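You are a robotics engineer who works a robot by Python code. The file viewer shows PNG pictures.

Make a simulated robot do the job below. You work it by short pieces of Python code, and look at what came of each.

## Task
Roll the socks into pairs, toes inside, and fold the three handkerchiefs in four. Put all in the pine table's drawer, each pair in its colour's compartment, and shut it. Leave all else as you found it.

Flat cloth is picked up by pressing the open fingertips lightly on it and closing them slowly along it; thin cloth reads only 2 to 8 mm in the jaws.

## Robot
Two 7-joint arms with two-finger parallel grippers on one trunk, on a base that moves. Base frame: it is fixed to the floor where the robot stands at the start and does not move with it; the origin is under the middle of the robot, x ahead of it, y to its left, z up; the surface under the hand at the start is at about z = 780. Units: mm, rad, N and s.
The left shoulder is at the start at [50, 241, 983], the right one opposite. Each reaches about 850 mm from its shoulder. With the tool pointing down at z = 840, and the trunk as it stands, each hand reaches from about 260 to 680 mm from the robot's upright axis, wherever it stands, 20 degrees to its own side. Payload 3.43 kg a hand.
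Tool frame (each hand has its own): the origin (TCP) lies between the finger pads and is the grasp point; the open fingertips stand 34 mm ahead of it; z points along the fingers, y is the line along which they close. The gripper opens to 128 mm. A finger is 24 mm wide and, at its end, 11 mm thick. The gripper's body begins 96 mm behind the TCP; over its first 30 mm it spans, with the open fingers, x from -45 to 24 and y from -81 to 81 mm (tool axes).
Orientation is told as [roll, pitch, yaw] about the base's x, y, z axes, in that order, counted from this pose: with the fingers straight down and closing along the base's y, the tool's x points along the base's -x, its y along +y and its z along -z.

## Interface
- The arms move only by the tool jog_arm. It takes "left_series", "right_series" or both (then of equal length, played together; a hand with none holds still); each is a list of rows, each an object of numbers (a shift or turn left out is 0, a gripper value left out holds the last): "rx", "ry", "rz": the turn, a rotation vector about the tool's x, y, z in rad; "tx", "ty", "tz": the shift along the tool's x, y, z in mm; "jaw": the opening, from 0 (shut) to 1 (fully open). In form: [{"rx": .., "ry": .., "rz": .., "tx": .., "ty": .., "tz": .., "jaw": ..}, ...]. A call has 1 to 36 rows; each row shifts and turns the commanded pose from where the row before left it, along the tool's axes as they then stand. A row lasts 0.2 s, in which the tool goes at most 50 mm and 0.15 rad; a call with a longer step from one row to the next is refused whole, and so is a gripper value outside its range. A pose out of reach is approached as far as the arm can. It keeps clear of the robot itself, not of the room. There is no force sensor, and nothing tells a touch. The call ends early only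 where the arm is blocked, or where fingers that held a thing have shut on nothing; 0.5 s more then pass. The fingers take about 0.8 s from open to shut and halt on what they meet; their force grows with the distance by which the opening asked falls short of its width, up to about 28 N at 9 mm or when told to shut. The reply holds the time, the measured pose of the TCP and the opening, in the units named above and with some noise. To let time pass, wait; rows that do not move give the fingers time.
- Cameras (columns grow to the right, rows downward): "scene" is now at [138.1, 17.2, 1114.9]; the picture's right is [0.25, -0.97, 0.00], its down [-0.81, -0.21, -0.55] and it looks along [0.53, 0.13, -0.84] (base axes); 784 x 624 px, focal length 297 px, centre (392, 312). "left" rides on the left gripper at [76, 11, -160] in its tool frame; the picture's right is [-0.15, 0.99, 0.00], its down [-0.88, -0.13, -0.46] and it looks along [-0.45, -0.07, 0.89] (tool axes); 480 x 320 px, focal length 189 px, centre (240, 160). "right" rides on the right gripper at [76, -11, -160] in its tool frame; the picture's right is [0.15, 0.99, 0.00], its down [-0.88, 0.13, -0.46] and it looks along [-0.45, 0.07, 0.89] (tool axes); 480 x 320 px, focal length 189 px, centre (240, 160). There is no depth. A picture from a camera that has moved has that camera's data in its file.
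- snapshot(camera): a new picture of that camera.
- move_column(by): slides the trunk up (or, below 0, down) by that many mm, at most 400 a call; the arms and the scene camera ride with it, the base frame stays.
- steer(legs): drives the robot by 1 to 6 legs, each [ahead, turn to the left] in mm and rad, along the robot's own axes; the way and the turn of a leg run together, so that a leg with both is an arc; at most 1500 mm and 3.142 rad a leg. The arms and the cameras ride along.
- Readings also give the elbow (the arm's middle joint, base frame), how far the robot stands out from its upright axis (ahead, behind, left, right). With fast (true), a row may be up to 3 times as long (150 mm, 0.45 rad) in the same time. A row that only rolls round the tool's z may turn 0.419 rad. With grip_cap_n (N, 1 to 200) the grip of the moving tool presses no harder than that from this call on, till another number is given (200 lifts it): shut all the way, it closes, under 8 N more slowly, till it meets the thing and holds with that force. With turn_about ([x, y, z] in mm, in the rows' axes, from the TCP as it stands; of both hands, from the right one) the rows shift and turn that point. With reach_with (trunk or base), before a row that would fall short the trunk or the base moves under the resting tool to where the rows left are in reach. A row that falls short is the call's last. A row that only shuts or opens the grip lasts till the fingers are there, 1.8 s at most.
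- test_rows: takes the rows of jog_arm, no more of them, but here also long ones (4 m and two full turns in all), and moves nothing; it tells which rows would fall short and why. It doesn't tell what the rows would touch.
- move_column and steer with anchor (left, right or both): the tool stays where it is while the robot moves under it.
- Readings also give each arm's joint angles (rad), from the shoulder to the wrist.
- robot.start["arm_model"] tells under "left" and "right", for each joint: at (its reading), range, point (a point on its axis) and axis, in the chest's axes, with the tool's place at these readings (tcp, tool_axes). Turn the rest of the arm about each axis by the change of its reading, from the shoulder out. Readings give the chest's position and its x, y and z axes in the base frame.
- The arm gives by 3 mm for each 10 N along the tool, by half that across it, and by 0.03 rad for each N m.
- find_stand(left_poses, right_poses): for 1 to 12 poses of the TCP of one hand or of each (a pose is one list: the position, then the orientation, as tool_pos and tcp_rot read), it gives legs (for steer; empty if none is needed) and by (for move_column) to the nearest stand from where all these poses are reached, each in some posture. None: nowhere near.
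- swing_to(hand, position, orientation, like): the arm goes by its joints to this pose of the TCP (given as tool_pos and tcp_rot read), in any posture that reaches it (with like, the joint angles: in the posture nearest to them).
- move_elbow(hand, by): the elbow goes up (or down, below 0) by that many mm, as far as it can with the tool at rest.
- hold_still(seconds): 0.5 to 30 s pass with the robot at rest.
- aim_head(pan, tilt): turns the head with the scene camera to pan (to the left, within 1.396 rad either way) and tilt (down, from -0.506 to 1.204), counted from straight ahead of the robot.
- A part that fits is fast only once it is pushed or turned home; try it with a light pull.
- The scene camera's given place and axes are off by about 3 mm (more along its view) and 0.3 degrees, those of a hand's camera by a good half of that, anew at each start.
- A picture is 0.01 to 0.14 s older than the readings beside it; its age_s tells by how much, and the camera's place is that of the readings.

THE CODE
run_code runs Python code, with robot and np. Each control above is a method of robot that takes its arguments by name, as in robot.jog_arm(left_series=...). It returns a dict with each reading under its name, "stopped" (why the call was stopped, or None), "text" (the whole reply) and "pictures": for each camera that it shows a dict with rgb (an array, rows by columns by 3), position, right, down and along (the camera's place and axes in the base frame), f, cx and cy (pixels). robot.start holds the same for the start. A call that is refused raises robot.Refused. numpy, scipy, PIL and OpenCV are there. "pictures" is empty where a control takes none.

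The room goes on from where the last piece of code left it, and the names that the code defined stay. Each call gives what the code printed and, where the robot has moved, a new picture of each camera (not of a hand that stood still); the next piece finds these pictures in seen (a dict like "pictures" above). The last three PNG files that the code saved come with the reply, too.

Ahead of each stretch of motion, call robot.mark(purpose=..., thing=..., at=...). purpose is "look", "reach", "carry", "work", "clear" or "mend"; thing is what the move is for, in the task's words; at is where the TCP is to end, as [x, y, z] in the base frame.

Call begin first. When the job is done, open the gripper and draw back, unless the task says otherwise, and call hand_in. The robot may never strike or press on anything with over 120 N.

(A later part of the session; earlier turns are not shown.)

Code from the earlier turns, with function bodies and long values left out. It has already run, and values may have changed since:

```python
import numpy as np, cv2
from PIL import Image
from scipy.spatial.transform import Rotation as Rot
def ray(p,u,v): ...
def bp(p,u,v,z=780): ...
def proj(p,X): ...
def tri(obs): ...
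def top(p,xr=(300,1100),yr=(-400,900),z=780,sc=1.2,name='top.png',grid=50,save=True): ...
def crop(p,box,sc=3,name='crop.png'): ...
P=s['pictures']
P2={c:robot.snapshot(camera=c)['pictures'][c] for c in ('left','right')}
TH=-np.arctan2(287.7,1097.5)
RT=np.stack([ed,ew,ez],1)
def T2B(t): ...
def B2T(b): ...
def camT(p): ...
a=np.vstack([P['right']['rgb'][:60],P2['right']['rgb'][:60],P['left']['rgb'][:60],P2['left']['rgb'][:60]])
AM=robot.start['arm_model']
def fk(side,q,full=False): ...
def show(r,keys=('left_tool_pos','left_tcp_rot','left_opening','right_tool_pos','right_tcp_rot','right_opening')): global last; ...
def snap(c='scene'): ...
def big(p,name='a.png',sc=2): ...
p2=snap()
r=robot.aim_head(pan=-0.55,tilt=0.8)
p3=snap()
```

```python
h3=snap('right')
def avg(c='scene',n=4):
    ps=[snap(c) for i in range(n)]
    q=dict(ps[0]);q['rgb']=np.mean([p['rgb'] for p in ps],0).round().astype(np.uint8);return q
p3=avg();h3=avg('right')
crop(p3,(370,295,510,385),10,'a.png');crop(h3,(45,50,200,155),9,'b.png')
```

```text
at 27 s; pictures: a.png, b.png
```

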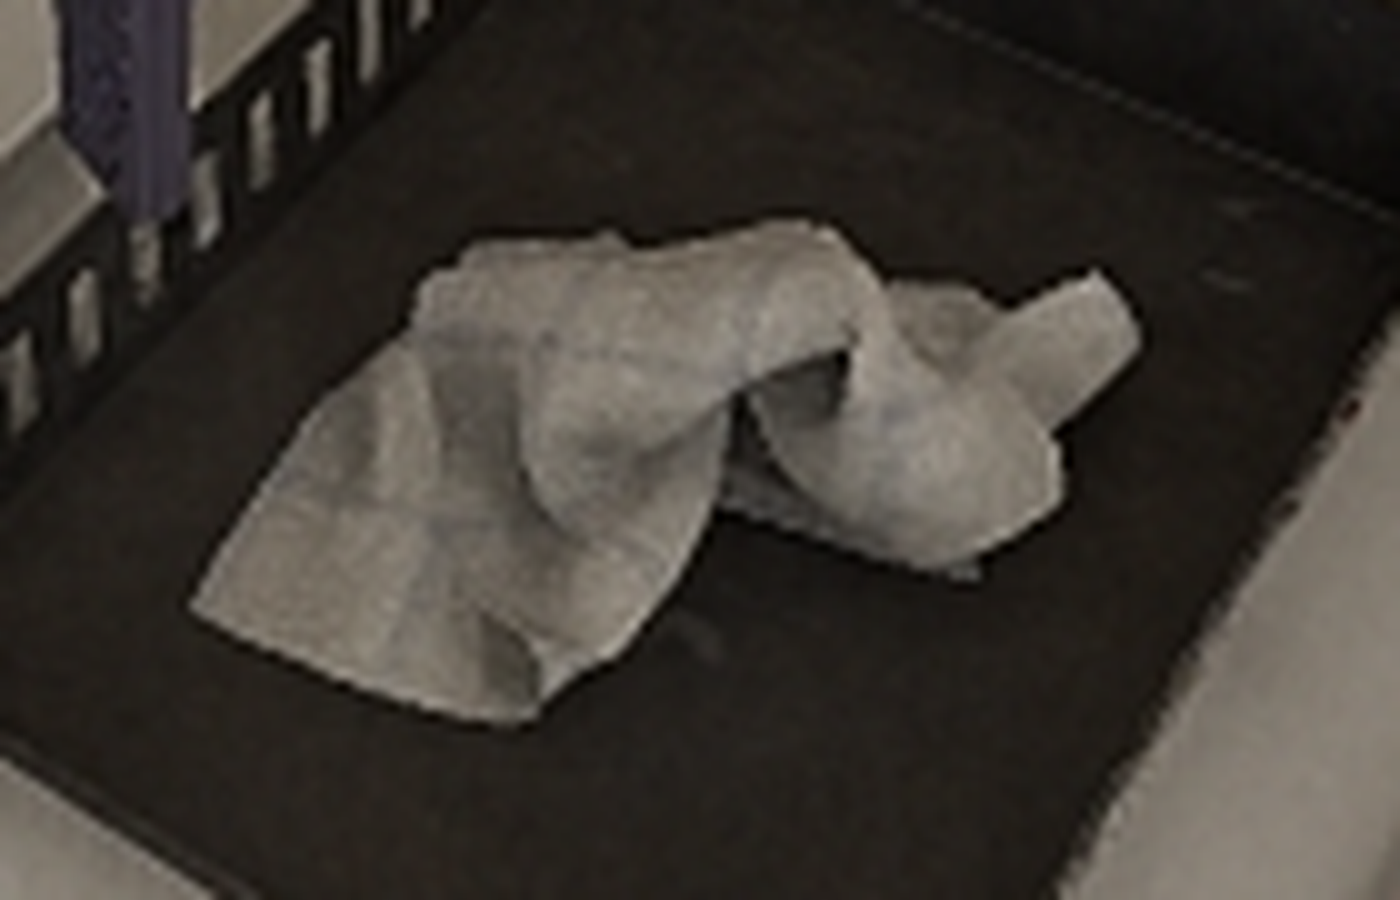

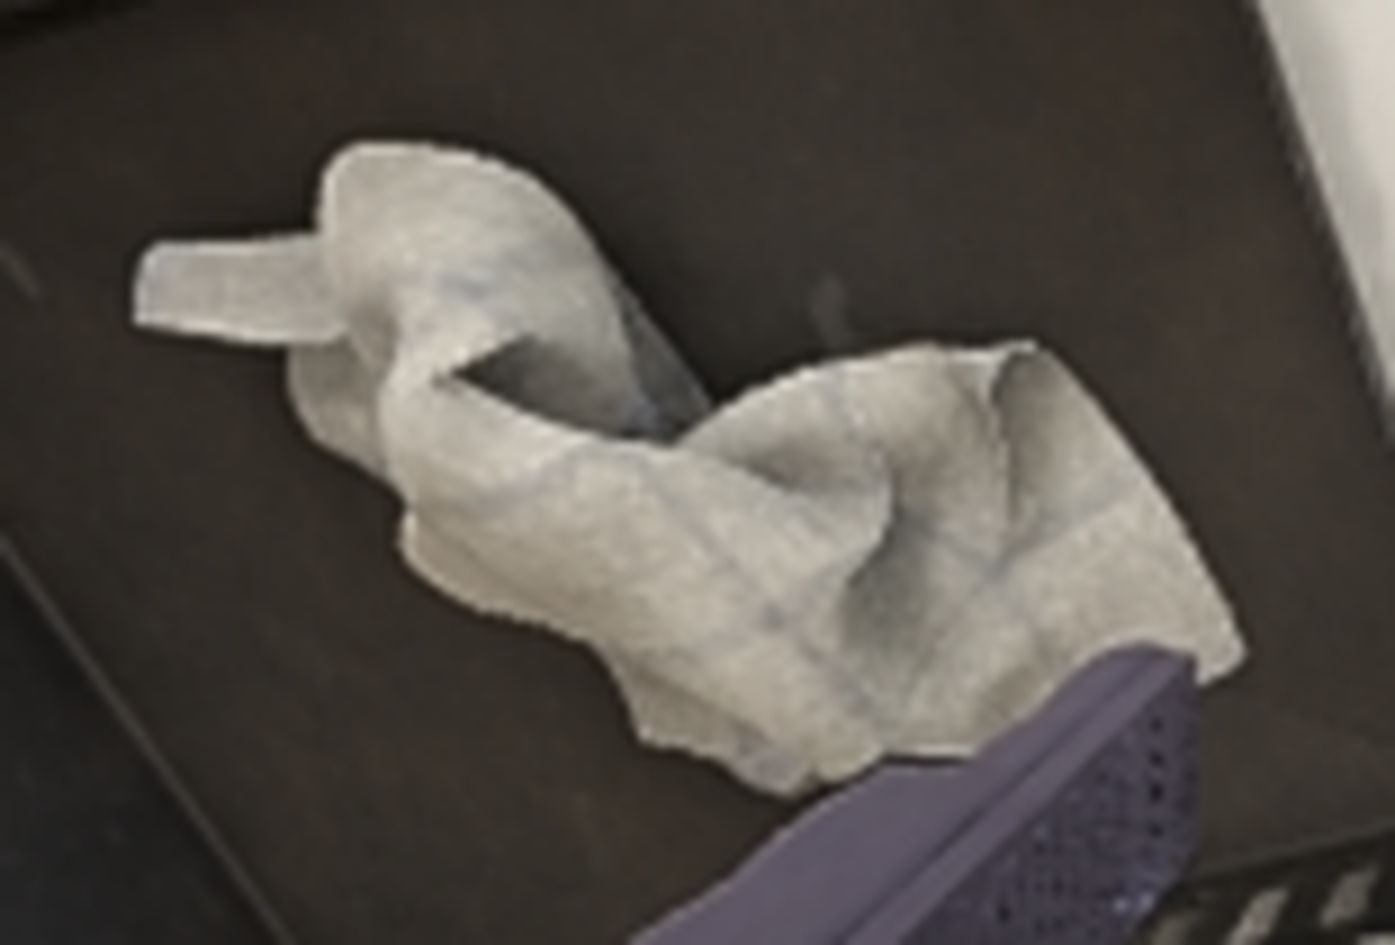

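```python
def c2(box,sc,u,v): return (box[0]+u/sc-0.5,box[1]+v/sc-0.5)
A_=lambda u,v:(p3,*c2((370,295),10,u,v));B_=lambda u,v:(h3,*c2((45,50),9,u,v))
for n,a,b in [('corner',(190,605),(1247,655)),('c2',(535,718),(1035,342)),('tail',(1095,270),(135,322)),('notch',(850,348),(445,375)),('dot',(548,342),(772,612)),('scuff',(700,635),(830,305))]:
    X,e=tri([A_(*a),B_(*b)]);print(n,X.round(1),e)
print(tri([(p3,452,421.5),(h3,166,20)]))
top(p3,xr=(-1550,-1200),yr=(720,1150),z=803,sc=3,name='a.png')
```

```text
corner [-1409.1   815.7   815.7] [array([ 0.5, -0.1]), array([0.5, 0.2])]
c2 [-1330.4   833.8   817.5] [array([ 0.3, -0.1]), array([0.4, 0.1])]
tail [-1280.6   998.3   846.8] [array([ 0.2, -0.2]), array([ 0.5, -0. ])]
notch [-1307.7   919.6   876.2] [array([ 0.7, -0.7]), array([1.5, 0. ])]
dot [-1365.4   890.    865.8] [array([ 0.4, -0.3]), array([0.7, 0.1])]
scuff [-1312.2   874.    817.3] [array([ 0.3, -0.2]), array([0.5, 0.1])]
(array([-1224.27152828,   782.94070387,   776.85009672]), [array([ 1.6, -0.8]), array([2. , 0.8])])
at 27 s; pictures: a.png
```

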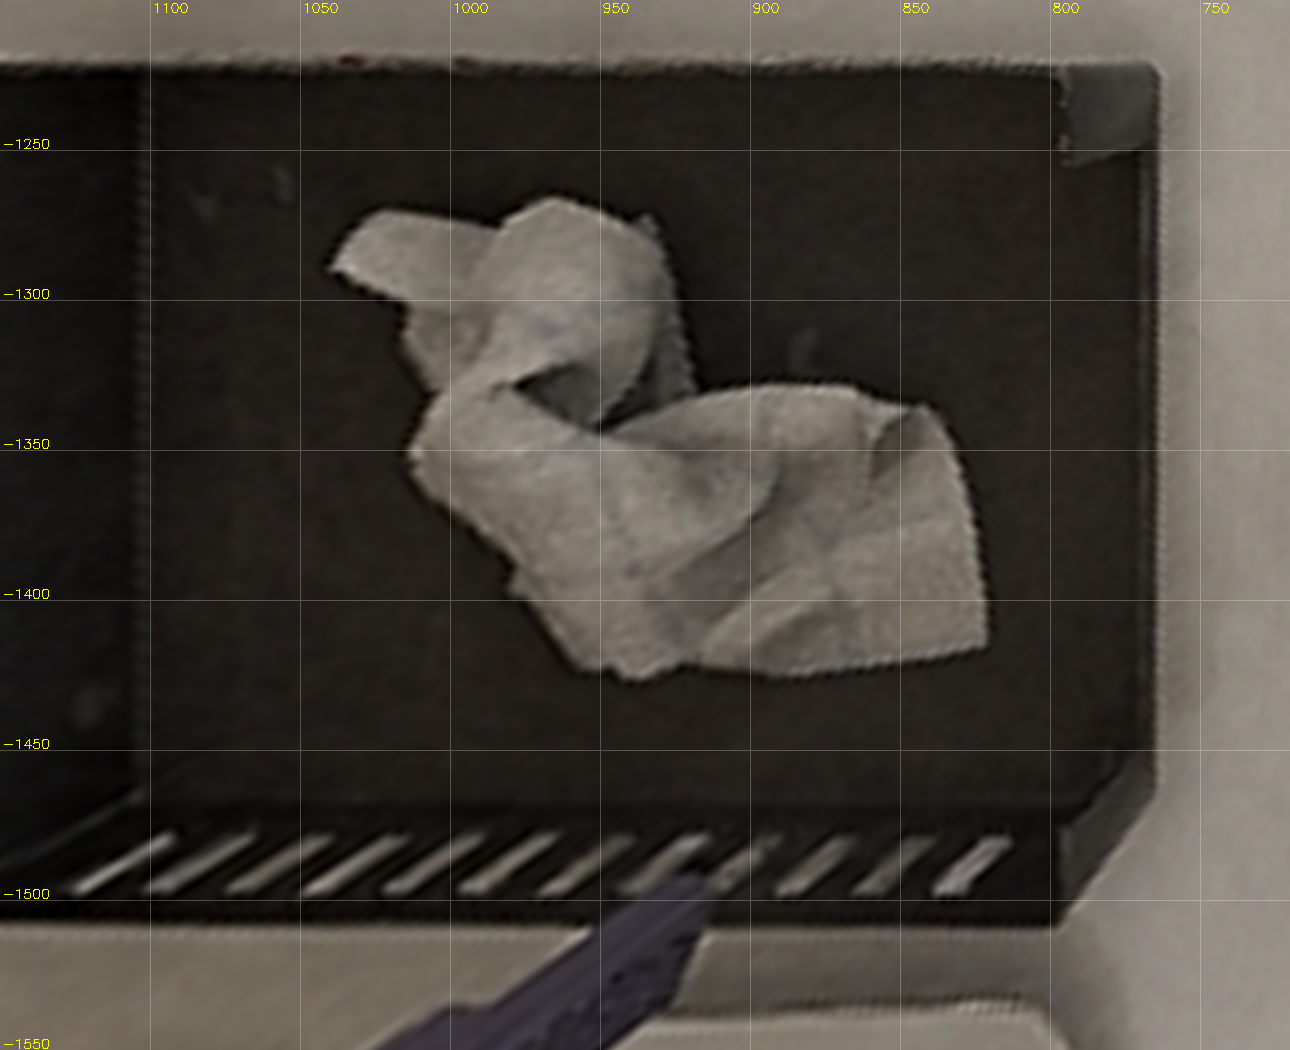

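```python
from scipy.spatial.transform import Slerp
R0=np.diag([-1.,1,-1])
def rpy2R(rpy): return Rot.from_euler('xyz',rpy).as_matrix()@R0
def R2rpy(R): return Rot.from_matrix(R@R0).as_euler('xyz')
def pose(sd,r=None):
    r=r or last
    return B2T(r[sd+'_tool_pos']),RT.T@rpy2R(r[sd+'_tcp_rot'])
def Rd(yaw=0,pitch=0,roll=0):
    # table-frame tool axes, degrees. pitch>0: fingers lean ahead (along yaw direction)
    return Rot.from_euler('xyz',[roll,-pitch,yaw],degrees=True).as_matrix()@R0
def tipp(tip,R): return np.asarray(tip,float)-34*R[:,2]
def seg(p0,Ra,p1,Rb,n):
    sl=Slerp([0,1],Rot.from_matrix([Ra,Rb]))
    return [(p0+(p1-p0)*k/n,sl(k/n).as_matrix()) for k in range(1,n+1)]
def nrows(p0,Ra,p1,Rb,v=40,w=0.13):
    return max(1,int(np.ceil(max(np.linalg.norm(p1-p0)/v,Rot.from_matrix(Ra.T@Rb).magnitude()/w)-1e-6)))
def W(p=None,R=None,jaw=None,v=40,n=None,w=0.13): return dict(p=p,R=R,jaw=jaw,v=v,n=n,w=w)
def plan(wps,start=None):
    # wps: dict side -> list of W (same count); returns dict side -> list of (p,R,jaw)
    cur={sd:(start[sd] if start and sd in start else pose(sd)) for sd in wps};out={sd:[] for sd in wps}
    for i in range(len(next(iter(wps.values())))):
        tg={};n=1
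        for sd in wps:
            w=wps[sd][i];p=cur[sd][0] if w['p'] is None else np.asarray(w['p'],float);R=cur[sd][1] if w['R'] is None else w['R']
            tg[sd]=(p,R);n=max(n,w['n'] or 1,nrows(*cur[sd],p,R,w['v'],w['w']))
        for sd in wps:
            out[sd]+=[(p,R,wps[sd][i]['jaw']) for p,R in seg(*cur[sd],*tg[sd],n)];cur[sd]=tg[sd]
    return out
def torows(p,R,lst):
    rows=[]
    for p1,R1,j in lst:
        t=R.T@(p1-p);rv=Rot.from_matrix(R.T@R1).as_rotvec()
        row=dict(tx=float(t[0]),ty=float(t[1]),tz=float(t[2]),rx=float(rv[0]),ry=float(rv[1]),rz=float(rv[2]))
        if j is not None: row['jaw']=float(np.clip(j/128,0,1))
        rows.append(row);p,R=p1,R1
    return rows
CMD={}
def run(pl,start=None,test=False,quiet=False,**kw):
    rows={sd:torows(*(start[sd] if start and sd in start else pose(sd)),pl[sd]) for sd in pl}
    n=len(next(iter(rows.values())))
    if test:
        if n>36:
            k=int(np.ceil(n/36));rows={sd:torows(*(start[sd] if start and sd in start else pose(sd)),pl[sd][::-1][::k][::-1]) for sd in pl}
        r=robot.test_rows(**{sd+'_series':rows[sd] for sd in rows});print(n,'rows:',r['text']);return r
    nc=int(np.ceil(n/36));sz=int(np.ceil(n/nc))
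    for i in range(0,n,sz):
        r=robot.jog_arm(**{sd+'_series':rows[sd][i:i+sz] for sd in rows},**kw)
        globals()['last']=r
        if r['stopped']: print('STOP',r['stopped']);break
    for sd in pl:
        CMD[sd]=pl[sd][-1][:2]
        p,R=pose(sd,r)
        if not quiet: print(sd,'err',(p-CMD[sd][0]).round(1),round(Rot.from_matrix(R.T@CMD[sd][1]).magnitude(),3))
    if not quiet: show(r)
    return r
def go(left=None,right=None,start=None,test=False,**kw):
    w={k:v for k,v in(('left',left),('right',right)) if v}
    return run(plan(w,start),start,test,**kw)
def mark(purpose,thing,at): robot.mark(purpose=purpose,thing=thing,at=[float(x) for x in T2B(at)])
Rg=Rd(135)
wp=[W([-1392,815,990],Rd(143),60),W([-1390,836,915],Rg,56,v=30)]
go(right=wp,test=True)
mark('reach','white handkerchief',[-1388,837,848])
r=go(right=wp)
h4=avg('right');big(h4,'a.png',3)
```

```text
7 rows: every row is in reach
right err [-0.1  0.4 -0.2] 0.002
t 29.3 stopped: None
  left T [-1646.9   231.   1025.5] rot [0.002, 0.0, 2.485] open 128.0 q [-0.74  2.24  0.51  1.63  2.06 -1.24  0.38] elb [-1430.    42.  1350.]
  right T [-1390.1   836.4   914.8] rot [0.0, 0.002, 2.1] open 55.9 q [ 1.46  0.91 -1.62  1.73 -1.66  1.45 -1.93] elb [-1111.   941.  1189.]
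  base T [-1060.1   406.7] hd 2.745 chest [-1062.5   405.6  1213.6]
at 29 s; pictures: scene, right, a.png
```

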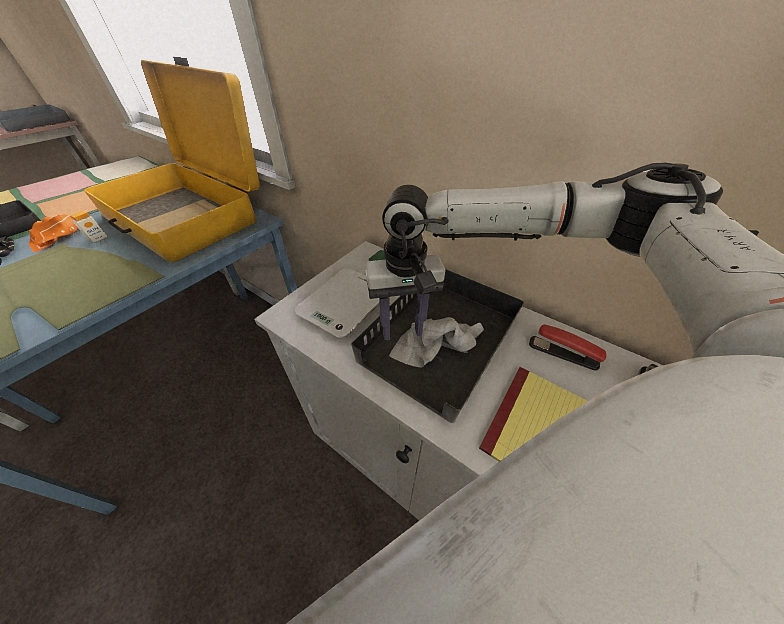

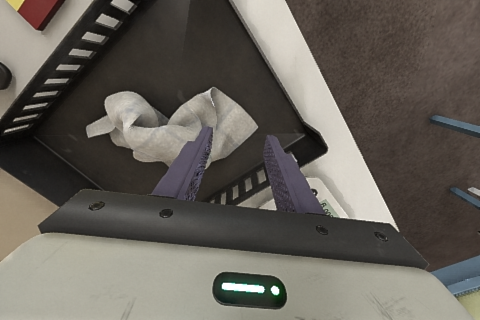

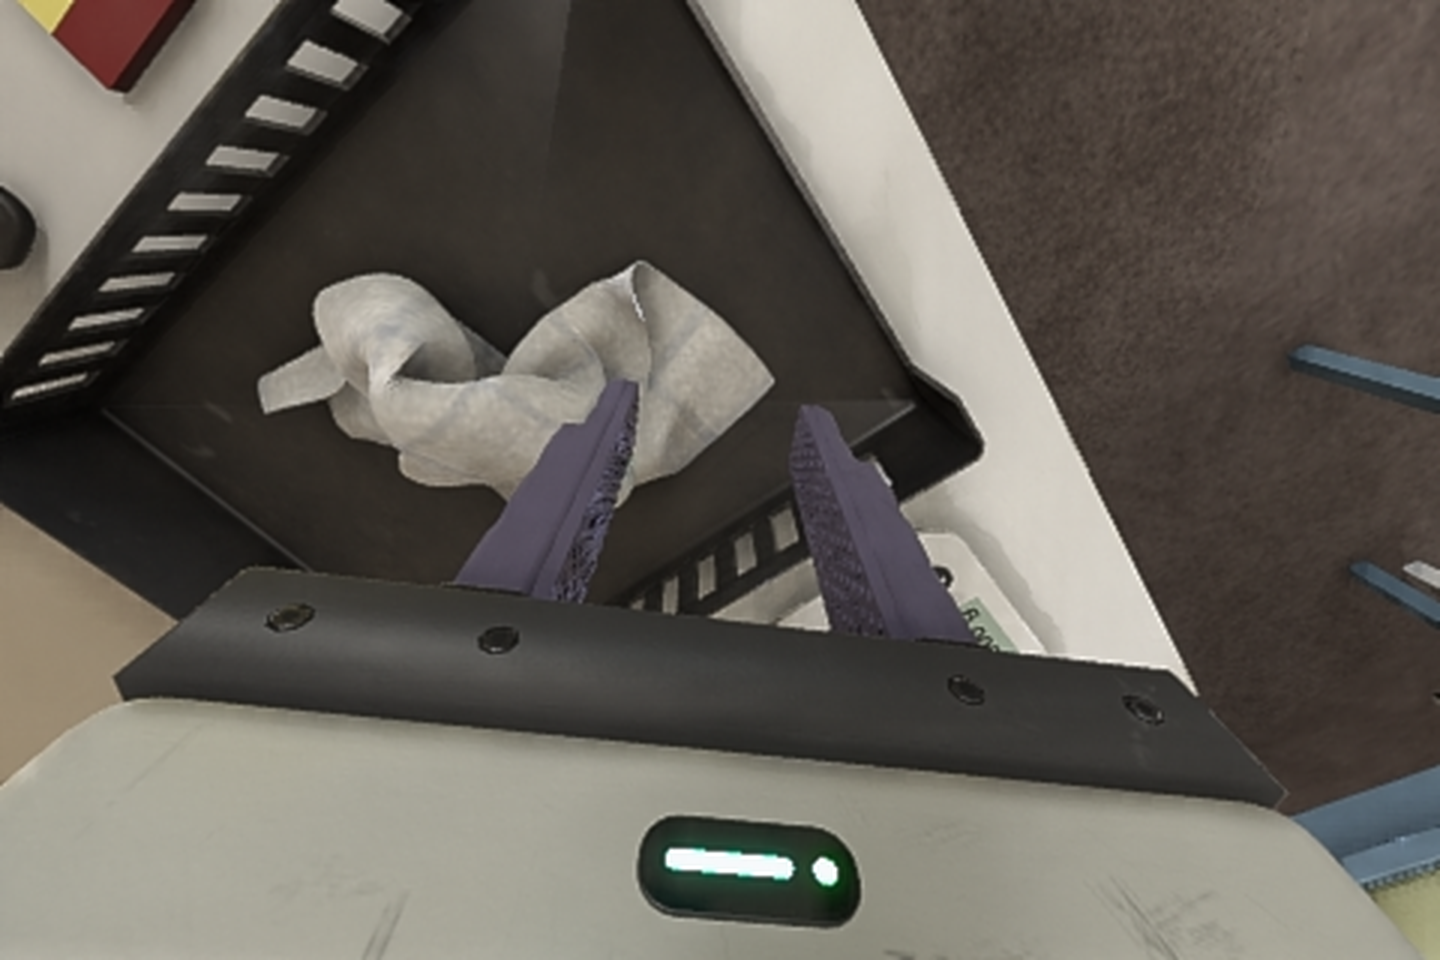

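```python
C_=lambda u,v:(h4,*c2((0,0),3,u,v))
for n,a,b,c in [('corner',(190,605),(1247,655),(775,380)),('c2',(535,718),(1035,342),(641,261)),('scuff',(700,635),(830,305),(541,288))]:
    X,e=tri([A_(*a),B_(*b),C_(*c)]);print(n,X.round(1),e); print(tri([B_(*b),C_(*c)])[0].round(1),tri([A_(*a),C_(*c)])[0].round(1))
p4=avg()
pp,RR=pose('right')
for sg in(1,-1):
  for sx in (1,-1):
    X=pp+RR@np.array([sx*12,sg*28,34]);print(sg,sx,((proj(h4,X)+0.5)*3).round(),((proj(p4,X)-[370,295]+.5)*10).round())
crop(p4,(370,295,510,385),10,'a.png')
```

```text
corner [-1409.7   817.4   812.3] [array([0.8, 0.2]), array([0.2, 0.2]), array([0.6, 0.4])]
[-1409.    817.9   811.7] [-1410.3   817.6   811.3]
c2 [-1330.2   833.8   817.5] [array([ 0.4, -0.1]), array([0.3, 0. ]), array([0.3, 0.2])]
[-1329.9   833.8   819. ] [-1330.4   833.7   817.1]
scuff [-1312.4   876.4   814.1] [array([ 0.6, -0.1]), array([0.2, 0.4]), array([ 0.6, -0.3])]
[-1311.7   878.9   809.3] [-1312.9   876.9   813.1]
1 1 [802. 405.] [201. 461.]
1 -1 [788. 464.] [183. 373.]
-1 1 [647. 382.] [466. 426.]
-1 -1 [641. 444.] [442. 340.]
at 29 s; pictures: a.png
```

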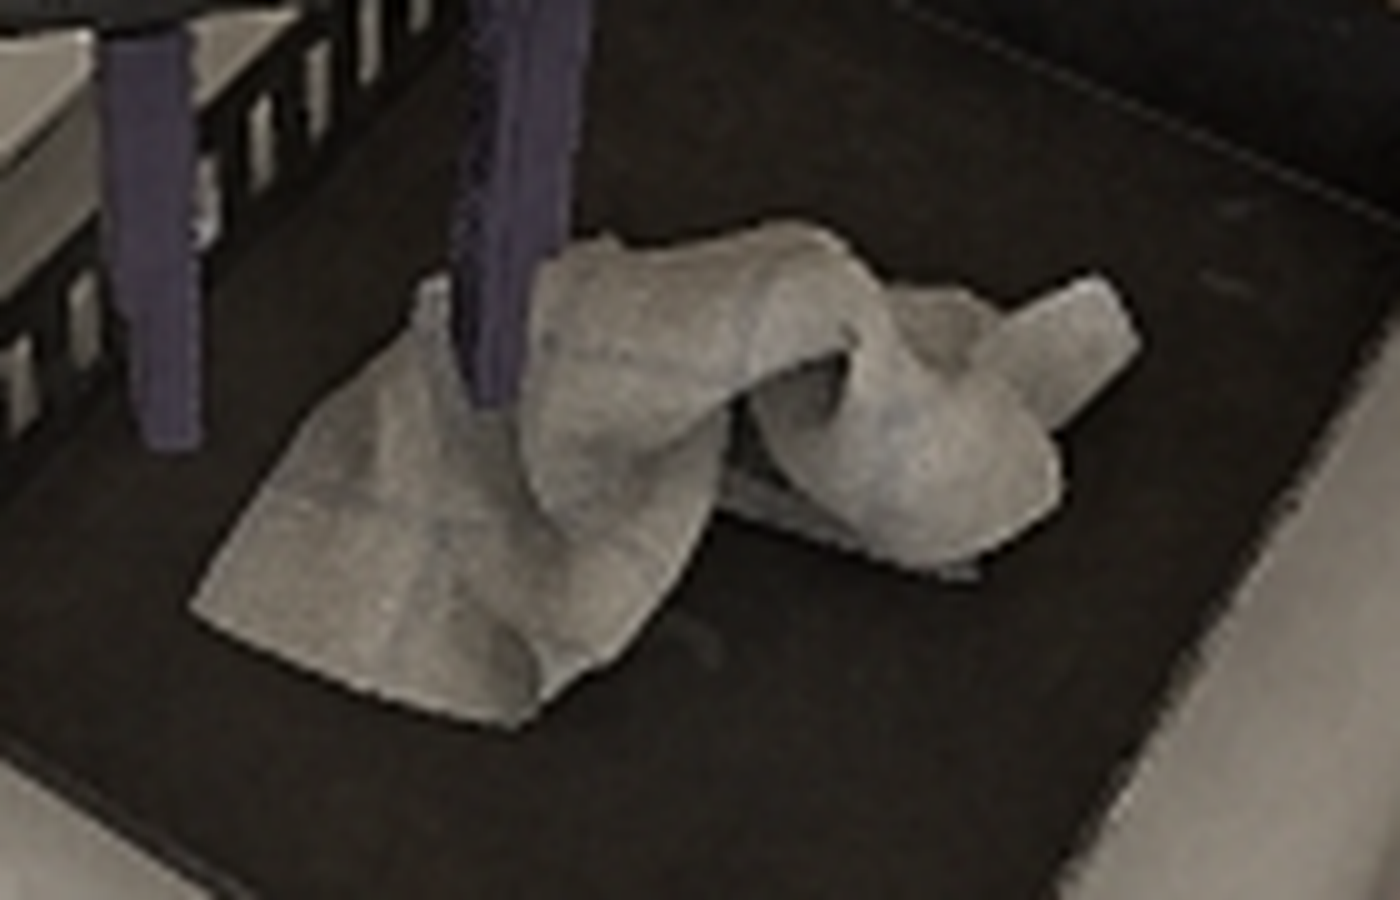

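```python
Rg=Rd(138)
r=go(right=[W([-1386,846,860],Rg,44,v=25),W([-1386,846,846],Rg,44,v=7)])
def press(sds,dz=1.5,maxn=6,thr=0.9):
    # lower slowly till each arm gives
    base={sd:(pose(sd)[0]-CMD[sd][0])[2] for sd in sds}
    act=list(sds)
    for i in range(maxn):
        pl={sd:[(CMD[sd][0]-[0,0,dz],CMD[sd][1],None)] for sd in act}
        r=run(pl,start=dict(CMD),quiet=True)
        e={sd:(pose(sd)[0]-CMD[sd][0])[2] for sd in act}
        print({sd:(round(CMD[sd][0][2],1),round(pose(sd)[0][2],1)) for sd in act})
        act=[sd for sd in act if e[sd]-base[sd]<thr]
        if not act: break
    return r
r=press(['right'],maxn=4)
h5=avg('right');crop(h5,(120,40,360,200),6,'a.png')
```

```text
right err [-0.3 -0.5 -0.4] 0.005
t 30.7 stopped: None
  left T [-1646.9   231.1  1025.6] rot [0.002, 0.0, 2.485] open 128.0 q [-0.74  2.24  0.51  1.63  2.06 -1.24  0.38] elb [-1430.    42.  1350.]
  right T [-1386.3   845.5   845.6] rot [-0.003, 0.0, 2.148] open 44.0 q [ 1.33  0.89 -1.66  1.66 -1.75  1.31 -2.01] elb [-1113.   938.  1162.]
  base T [-1060.1   406.7] hd 2.745 chest [-1062.5   405.7  1213.6]
{'right': (np.float64(844.5), np.float64(844.8))}
{'right': (np.float64(843.0), np.float64(843.8))}
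at 32 s; pictures: scene, right, a.png
```

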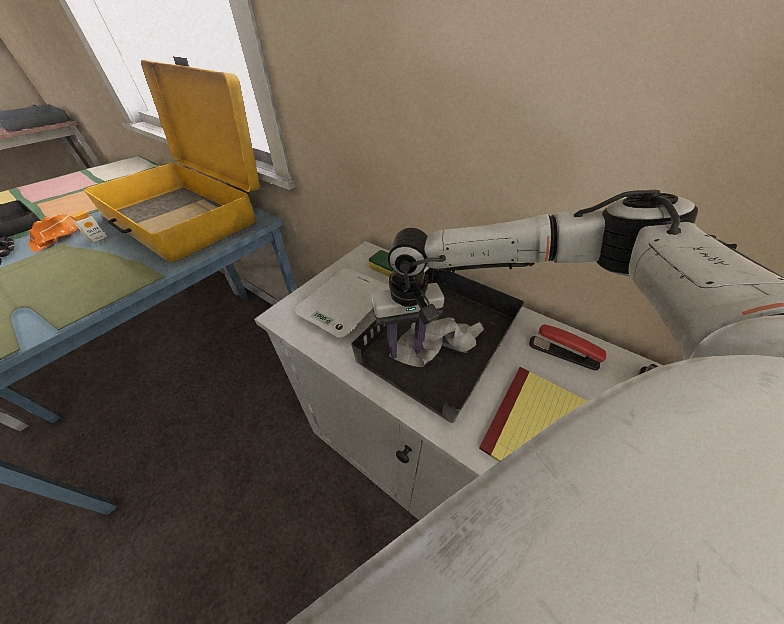

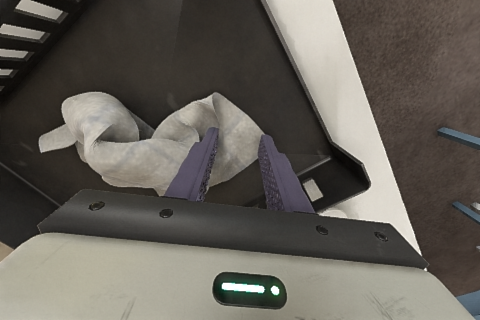

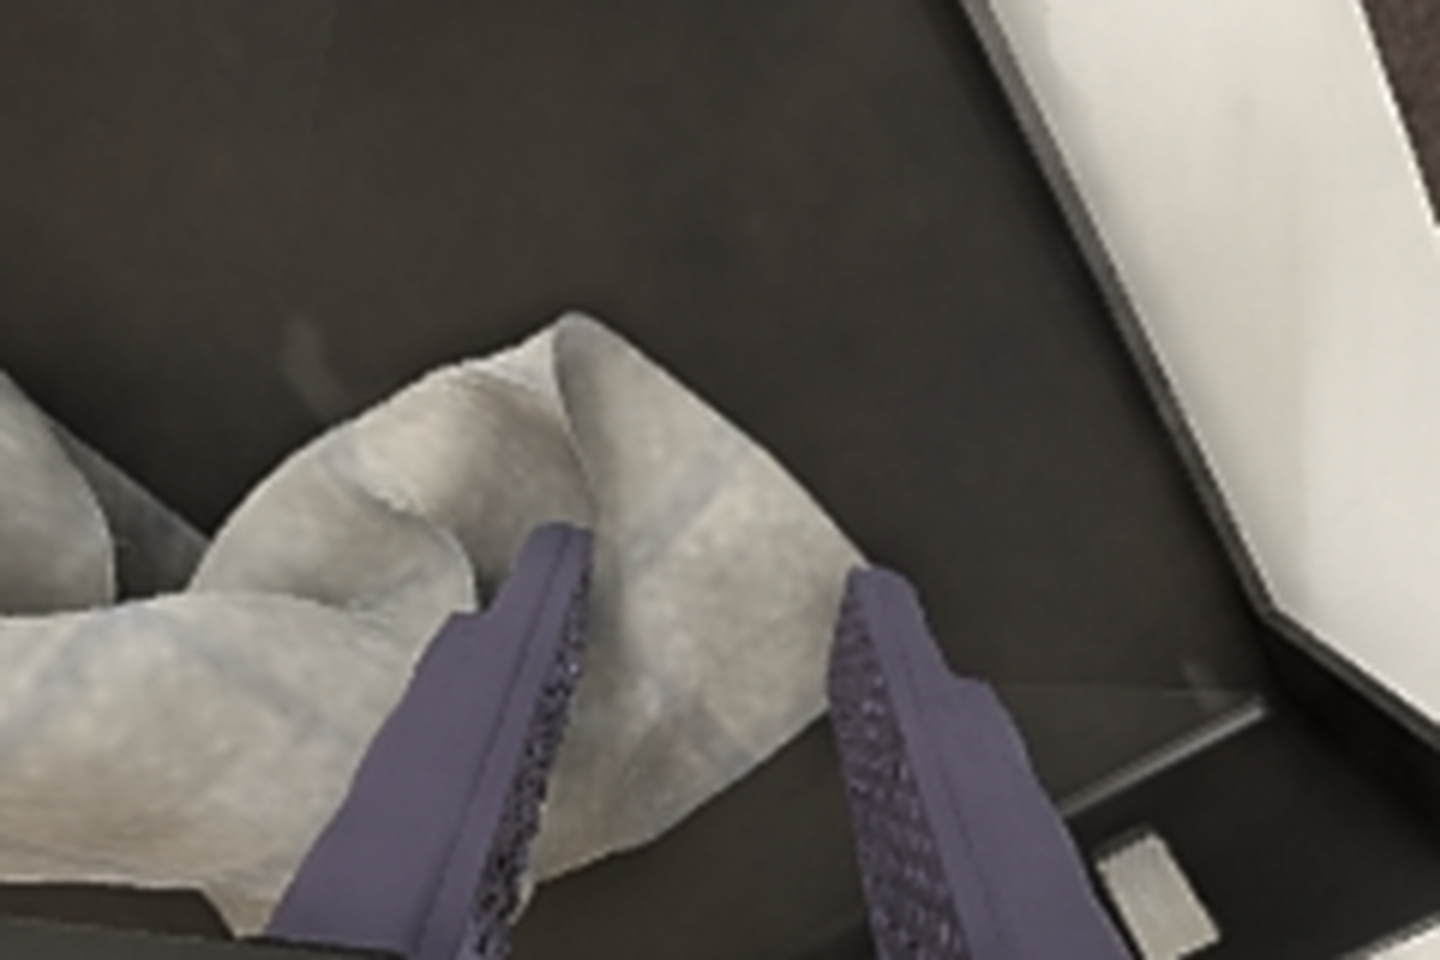

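```python
def pinch(sds,j0,dz=0,n=6,jend=0):
    pl={}
    for sd in sds:
        p,R=CMD[sd];p=p-[0,0,dz]
        js=list(np.linspace(j0,14,n+1)[1:])+[jend,jend]
        pl[sd]=([(p,R,None)] if dz else [])+[(p,R,j) for j in js]
    return run(pl,start=dict(CMD))
r=pinch(['right'],44,dz=1.5,n=5)
h5=avg('right');crop(h5,(120,40,360,200),6,'a.png')
```

```text
right err [-0.3 -0.4  0.3] 0.005
t 34.2 stopped: None
  left T [-1646.9   231.   1025.6] rot [0.002, 0.0, 2.485] open 128.0 q [-0.74  2.24  0.51  1.63  2.06 -1.24  0.38] elb [-1430.    42.  1350.]
  right T [-1386.3   845.6   841.8] rot [-0.004, -0.002, 2.154] open 1.5 q [ 1.33  0.89 -1.66  1.65 -1.76  1.31 -2.02] elb [-1112.   937.  1161.]
  base T [-1060.1   406.7] hd 2.745 chest [-1062.5   405.7  1213.6]
at 34 s; pictures: scene, right, a.png
```

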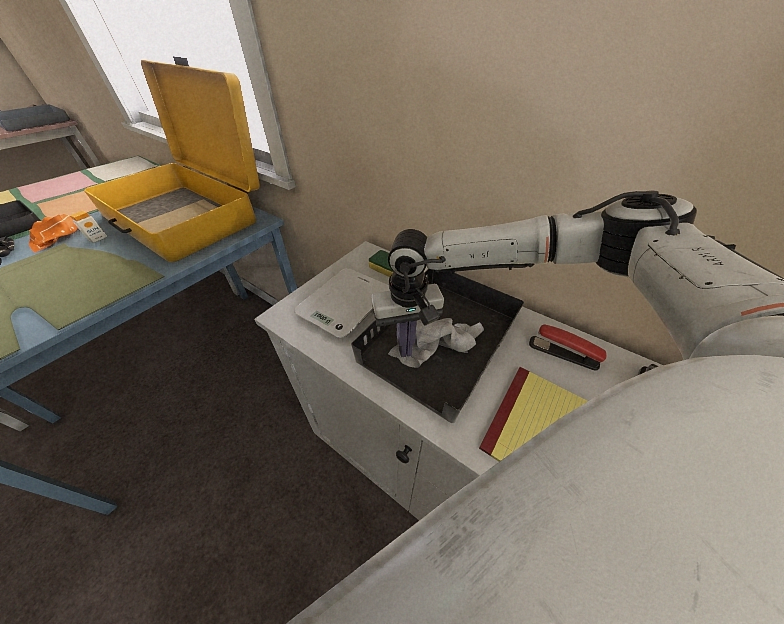

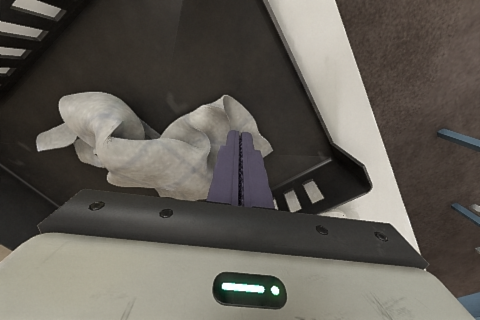

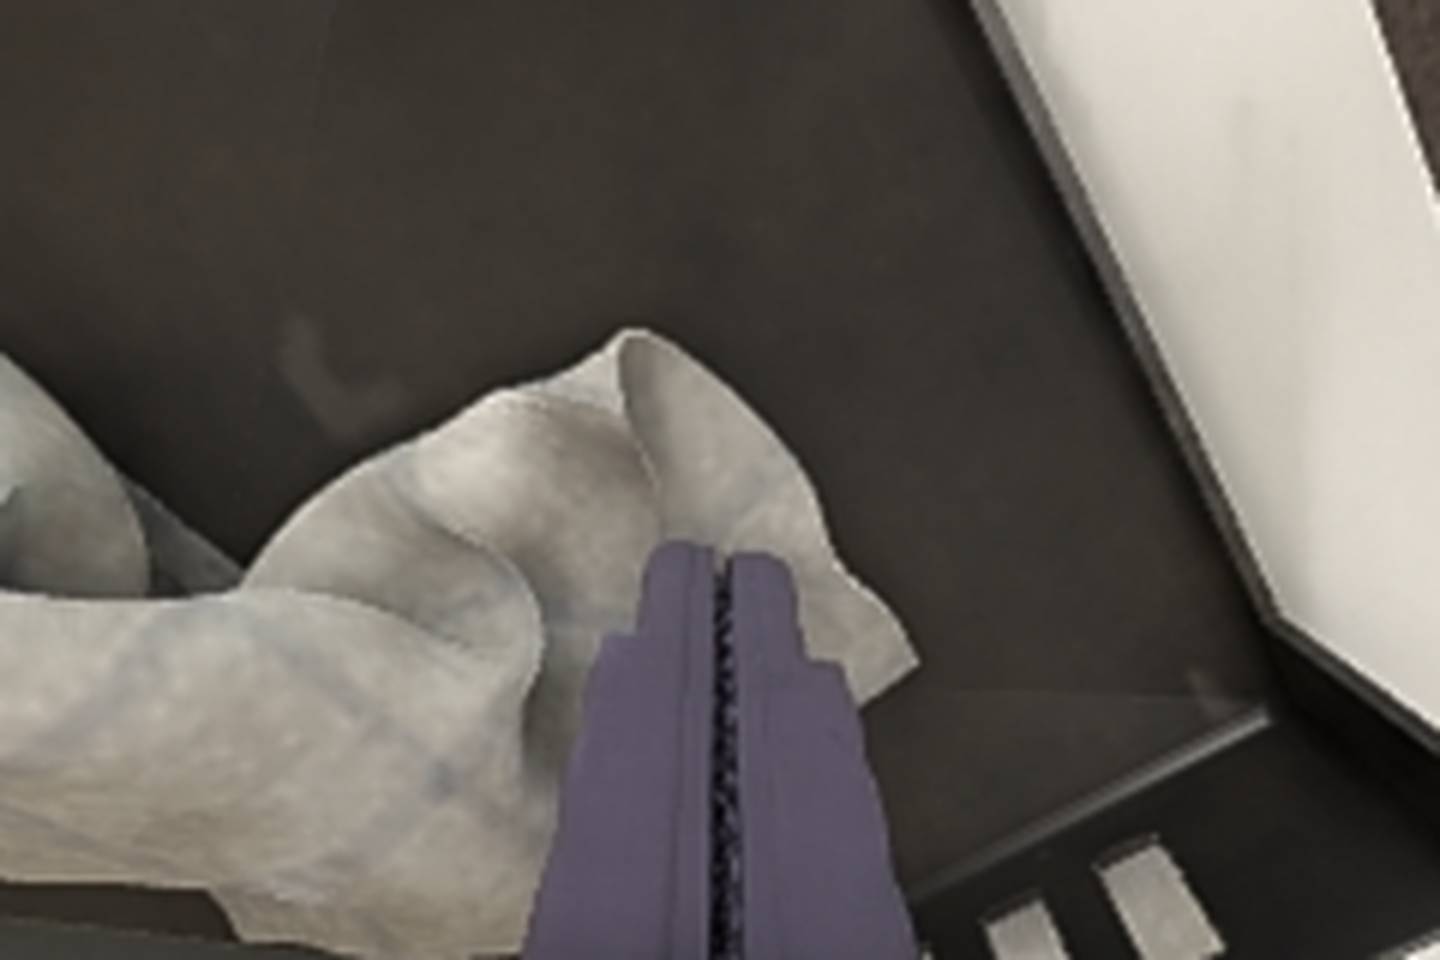

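```python
mark('carry','white handkerchief',[-1378,856,900])
r=go(right=[W([-1380,853,890],Rg,v=20)],start=dict(CMD))
h5=avg('right');crop(h5,(120,40,360,200),6,'a.png')
p4=avg();crop(p4,(370,295,510,385),10,'b.png')
```

```text
right err [ 0.2 -0.5 -0.1] 0.005
t 35.3 stopped: None
  left T [-1646.9   231.   1025.6] rot [0.002, 0.0, 2.485] open 128.0 q [-0.74  2.24  0.51  1.63  2.06 -1.24  0.38] elb [-1430.    42.  1350.]
  right T [-1379.8   852.5   889.9] rot [-0.004, -0.002, 2.154] open 1.5 q [ 1.4   0.95 -1.62  1.72 -1.7   1.4  -2.02] elb [-1099.   945.  1179.]
  base T [-1060.1   406.7] hd 2.745 chest [-1062.5   405.7  1213.6]
at 35 s; pictures: scene, right, a.png, b.png
```

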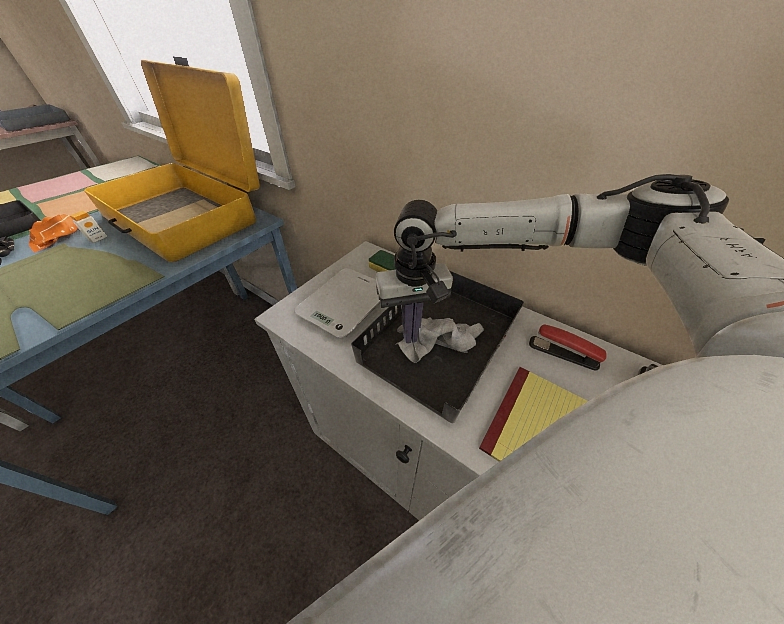

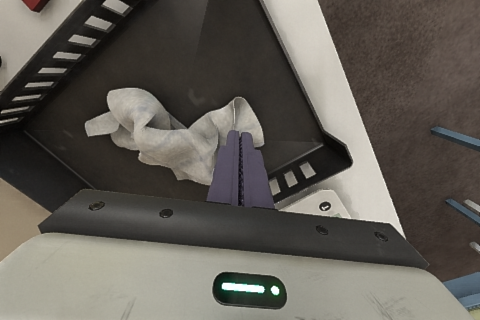

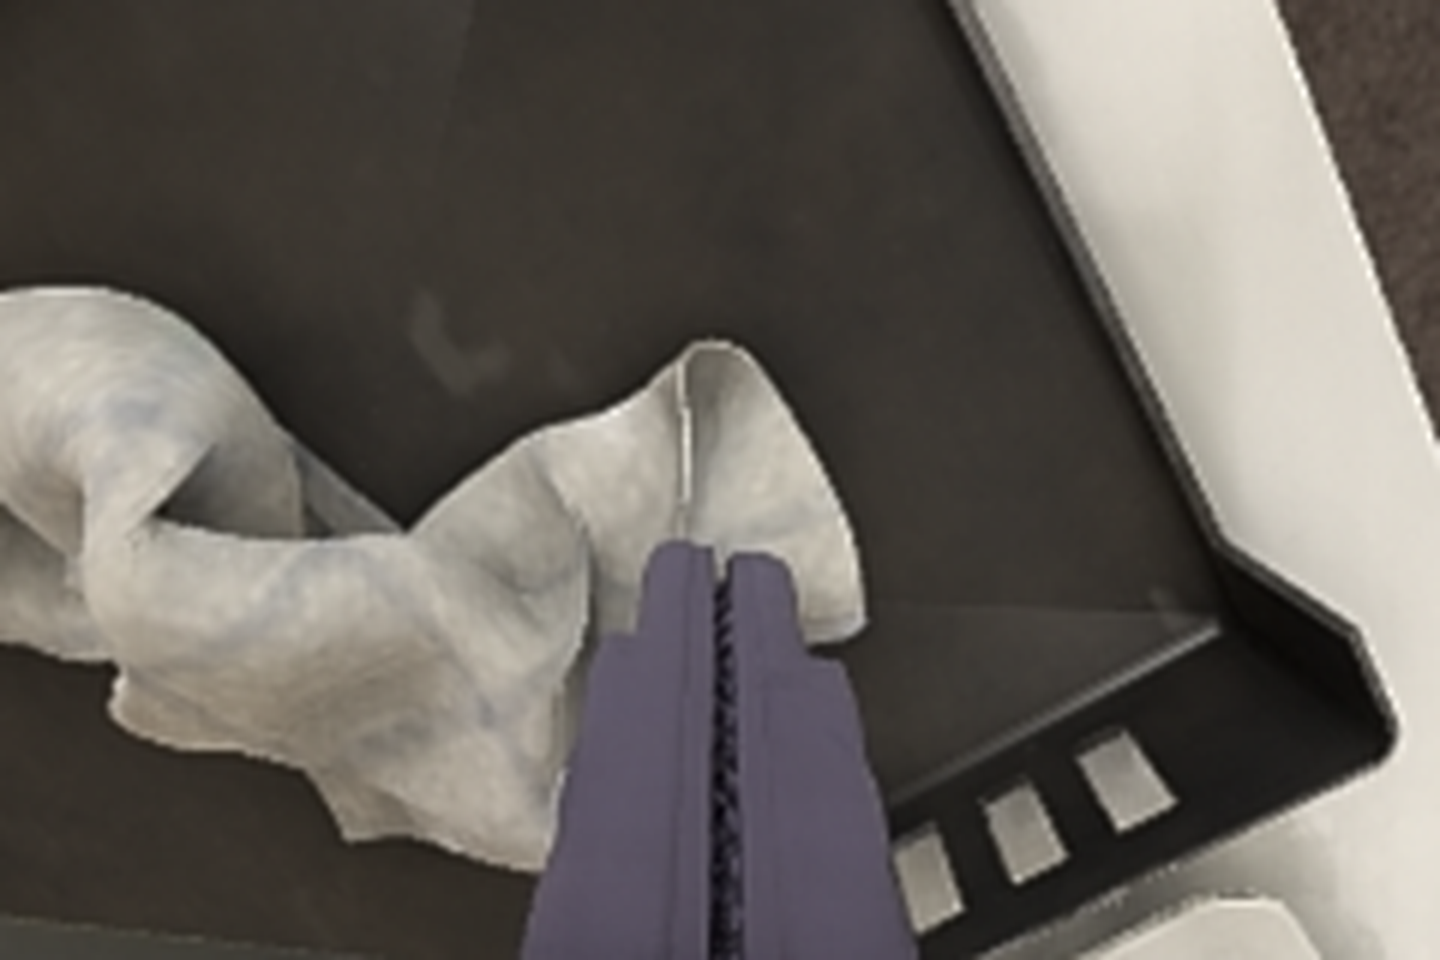

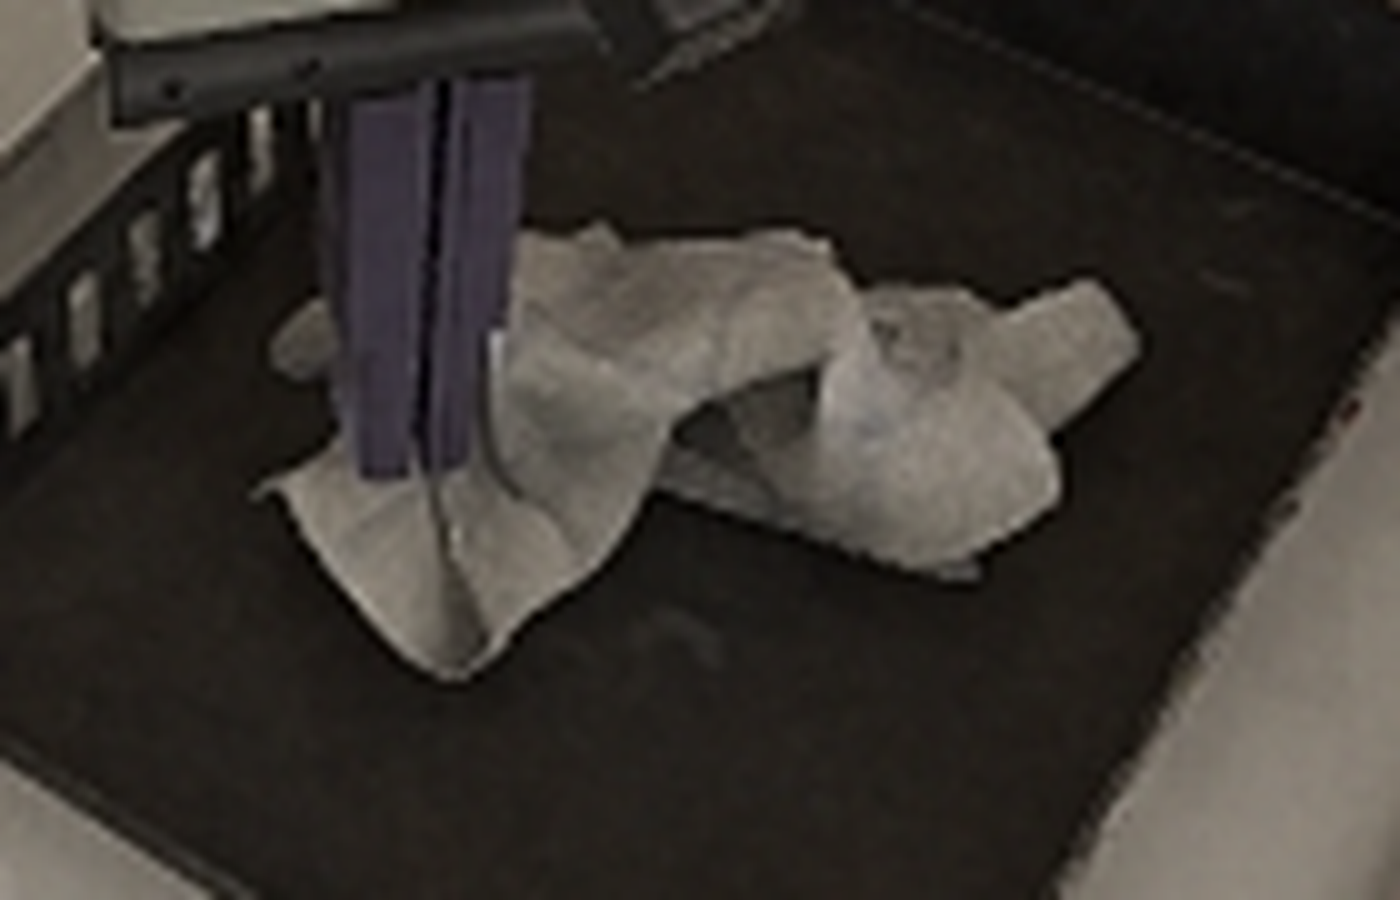

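```python
def rob(p):
    x,y,h=last['robot x, y, heading'];h-=TH
    c=B2T(last['chest position']);return np.array([c[0]+p[0]*np.cos(h)-p[1]*np.sin(h),c[1]+p[0]*np.sin(h)+p[1]*np.cos(h),p[2]])
wr=[W([-1360,890,1000],Rd(140,5),v=35),W([-1355,890,1200],Rd(145,30),v=40),W(rob([470,-200,1290]),Rd(157,45),v=40)]
pl0,Rl0=pose('left');tl=rob([430,260,1040])
wl=[W(pl0+(tl-pl0)*0.3),W(pl0+(tl-pl0)*0.7),W(tl)]
go(left=wl,right=wr,test=True)
mark('carry','white handkerchief',rob([470,-200,1290]))
r=go(left=wl,right=wr)
p5=avg();big(p5)
```

```text
15 rows: every row is in reach
left err [0.3 0.1 0.2] 0.0
right err [1.  1.2 1. ] 0.007
t 38.9 stopped: None
  left T [-1559.2   332.   1040.2] rot [0.002, 0.0, 2.485] open 128.0 q [-0.72  2.38  0.66  1.92  2.07 -1.19  0.78] elb [-1434.    78.  1378.]
  right T [-1417.9   772.8  1291. ] rot [0.0, -0.789, 2.478] open 1.5 q [ 2.08  0.85 -1.27  2.04 -1.7   1.74 -1.98] elb [-1102.   923.  1327.]
  base T [-1060.    406.7] hd 2.743 chest [-1062.4   406.   1213.6]
at 39 s; pictures: scene, right, left, a.png
```

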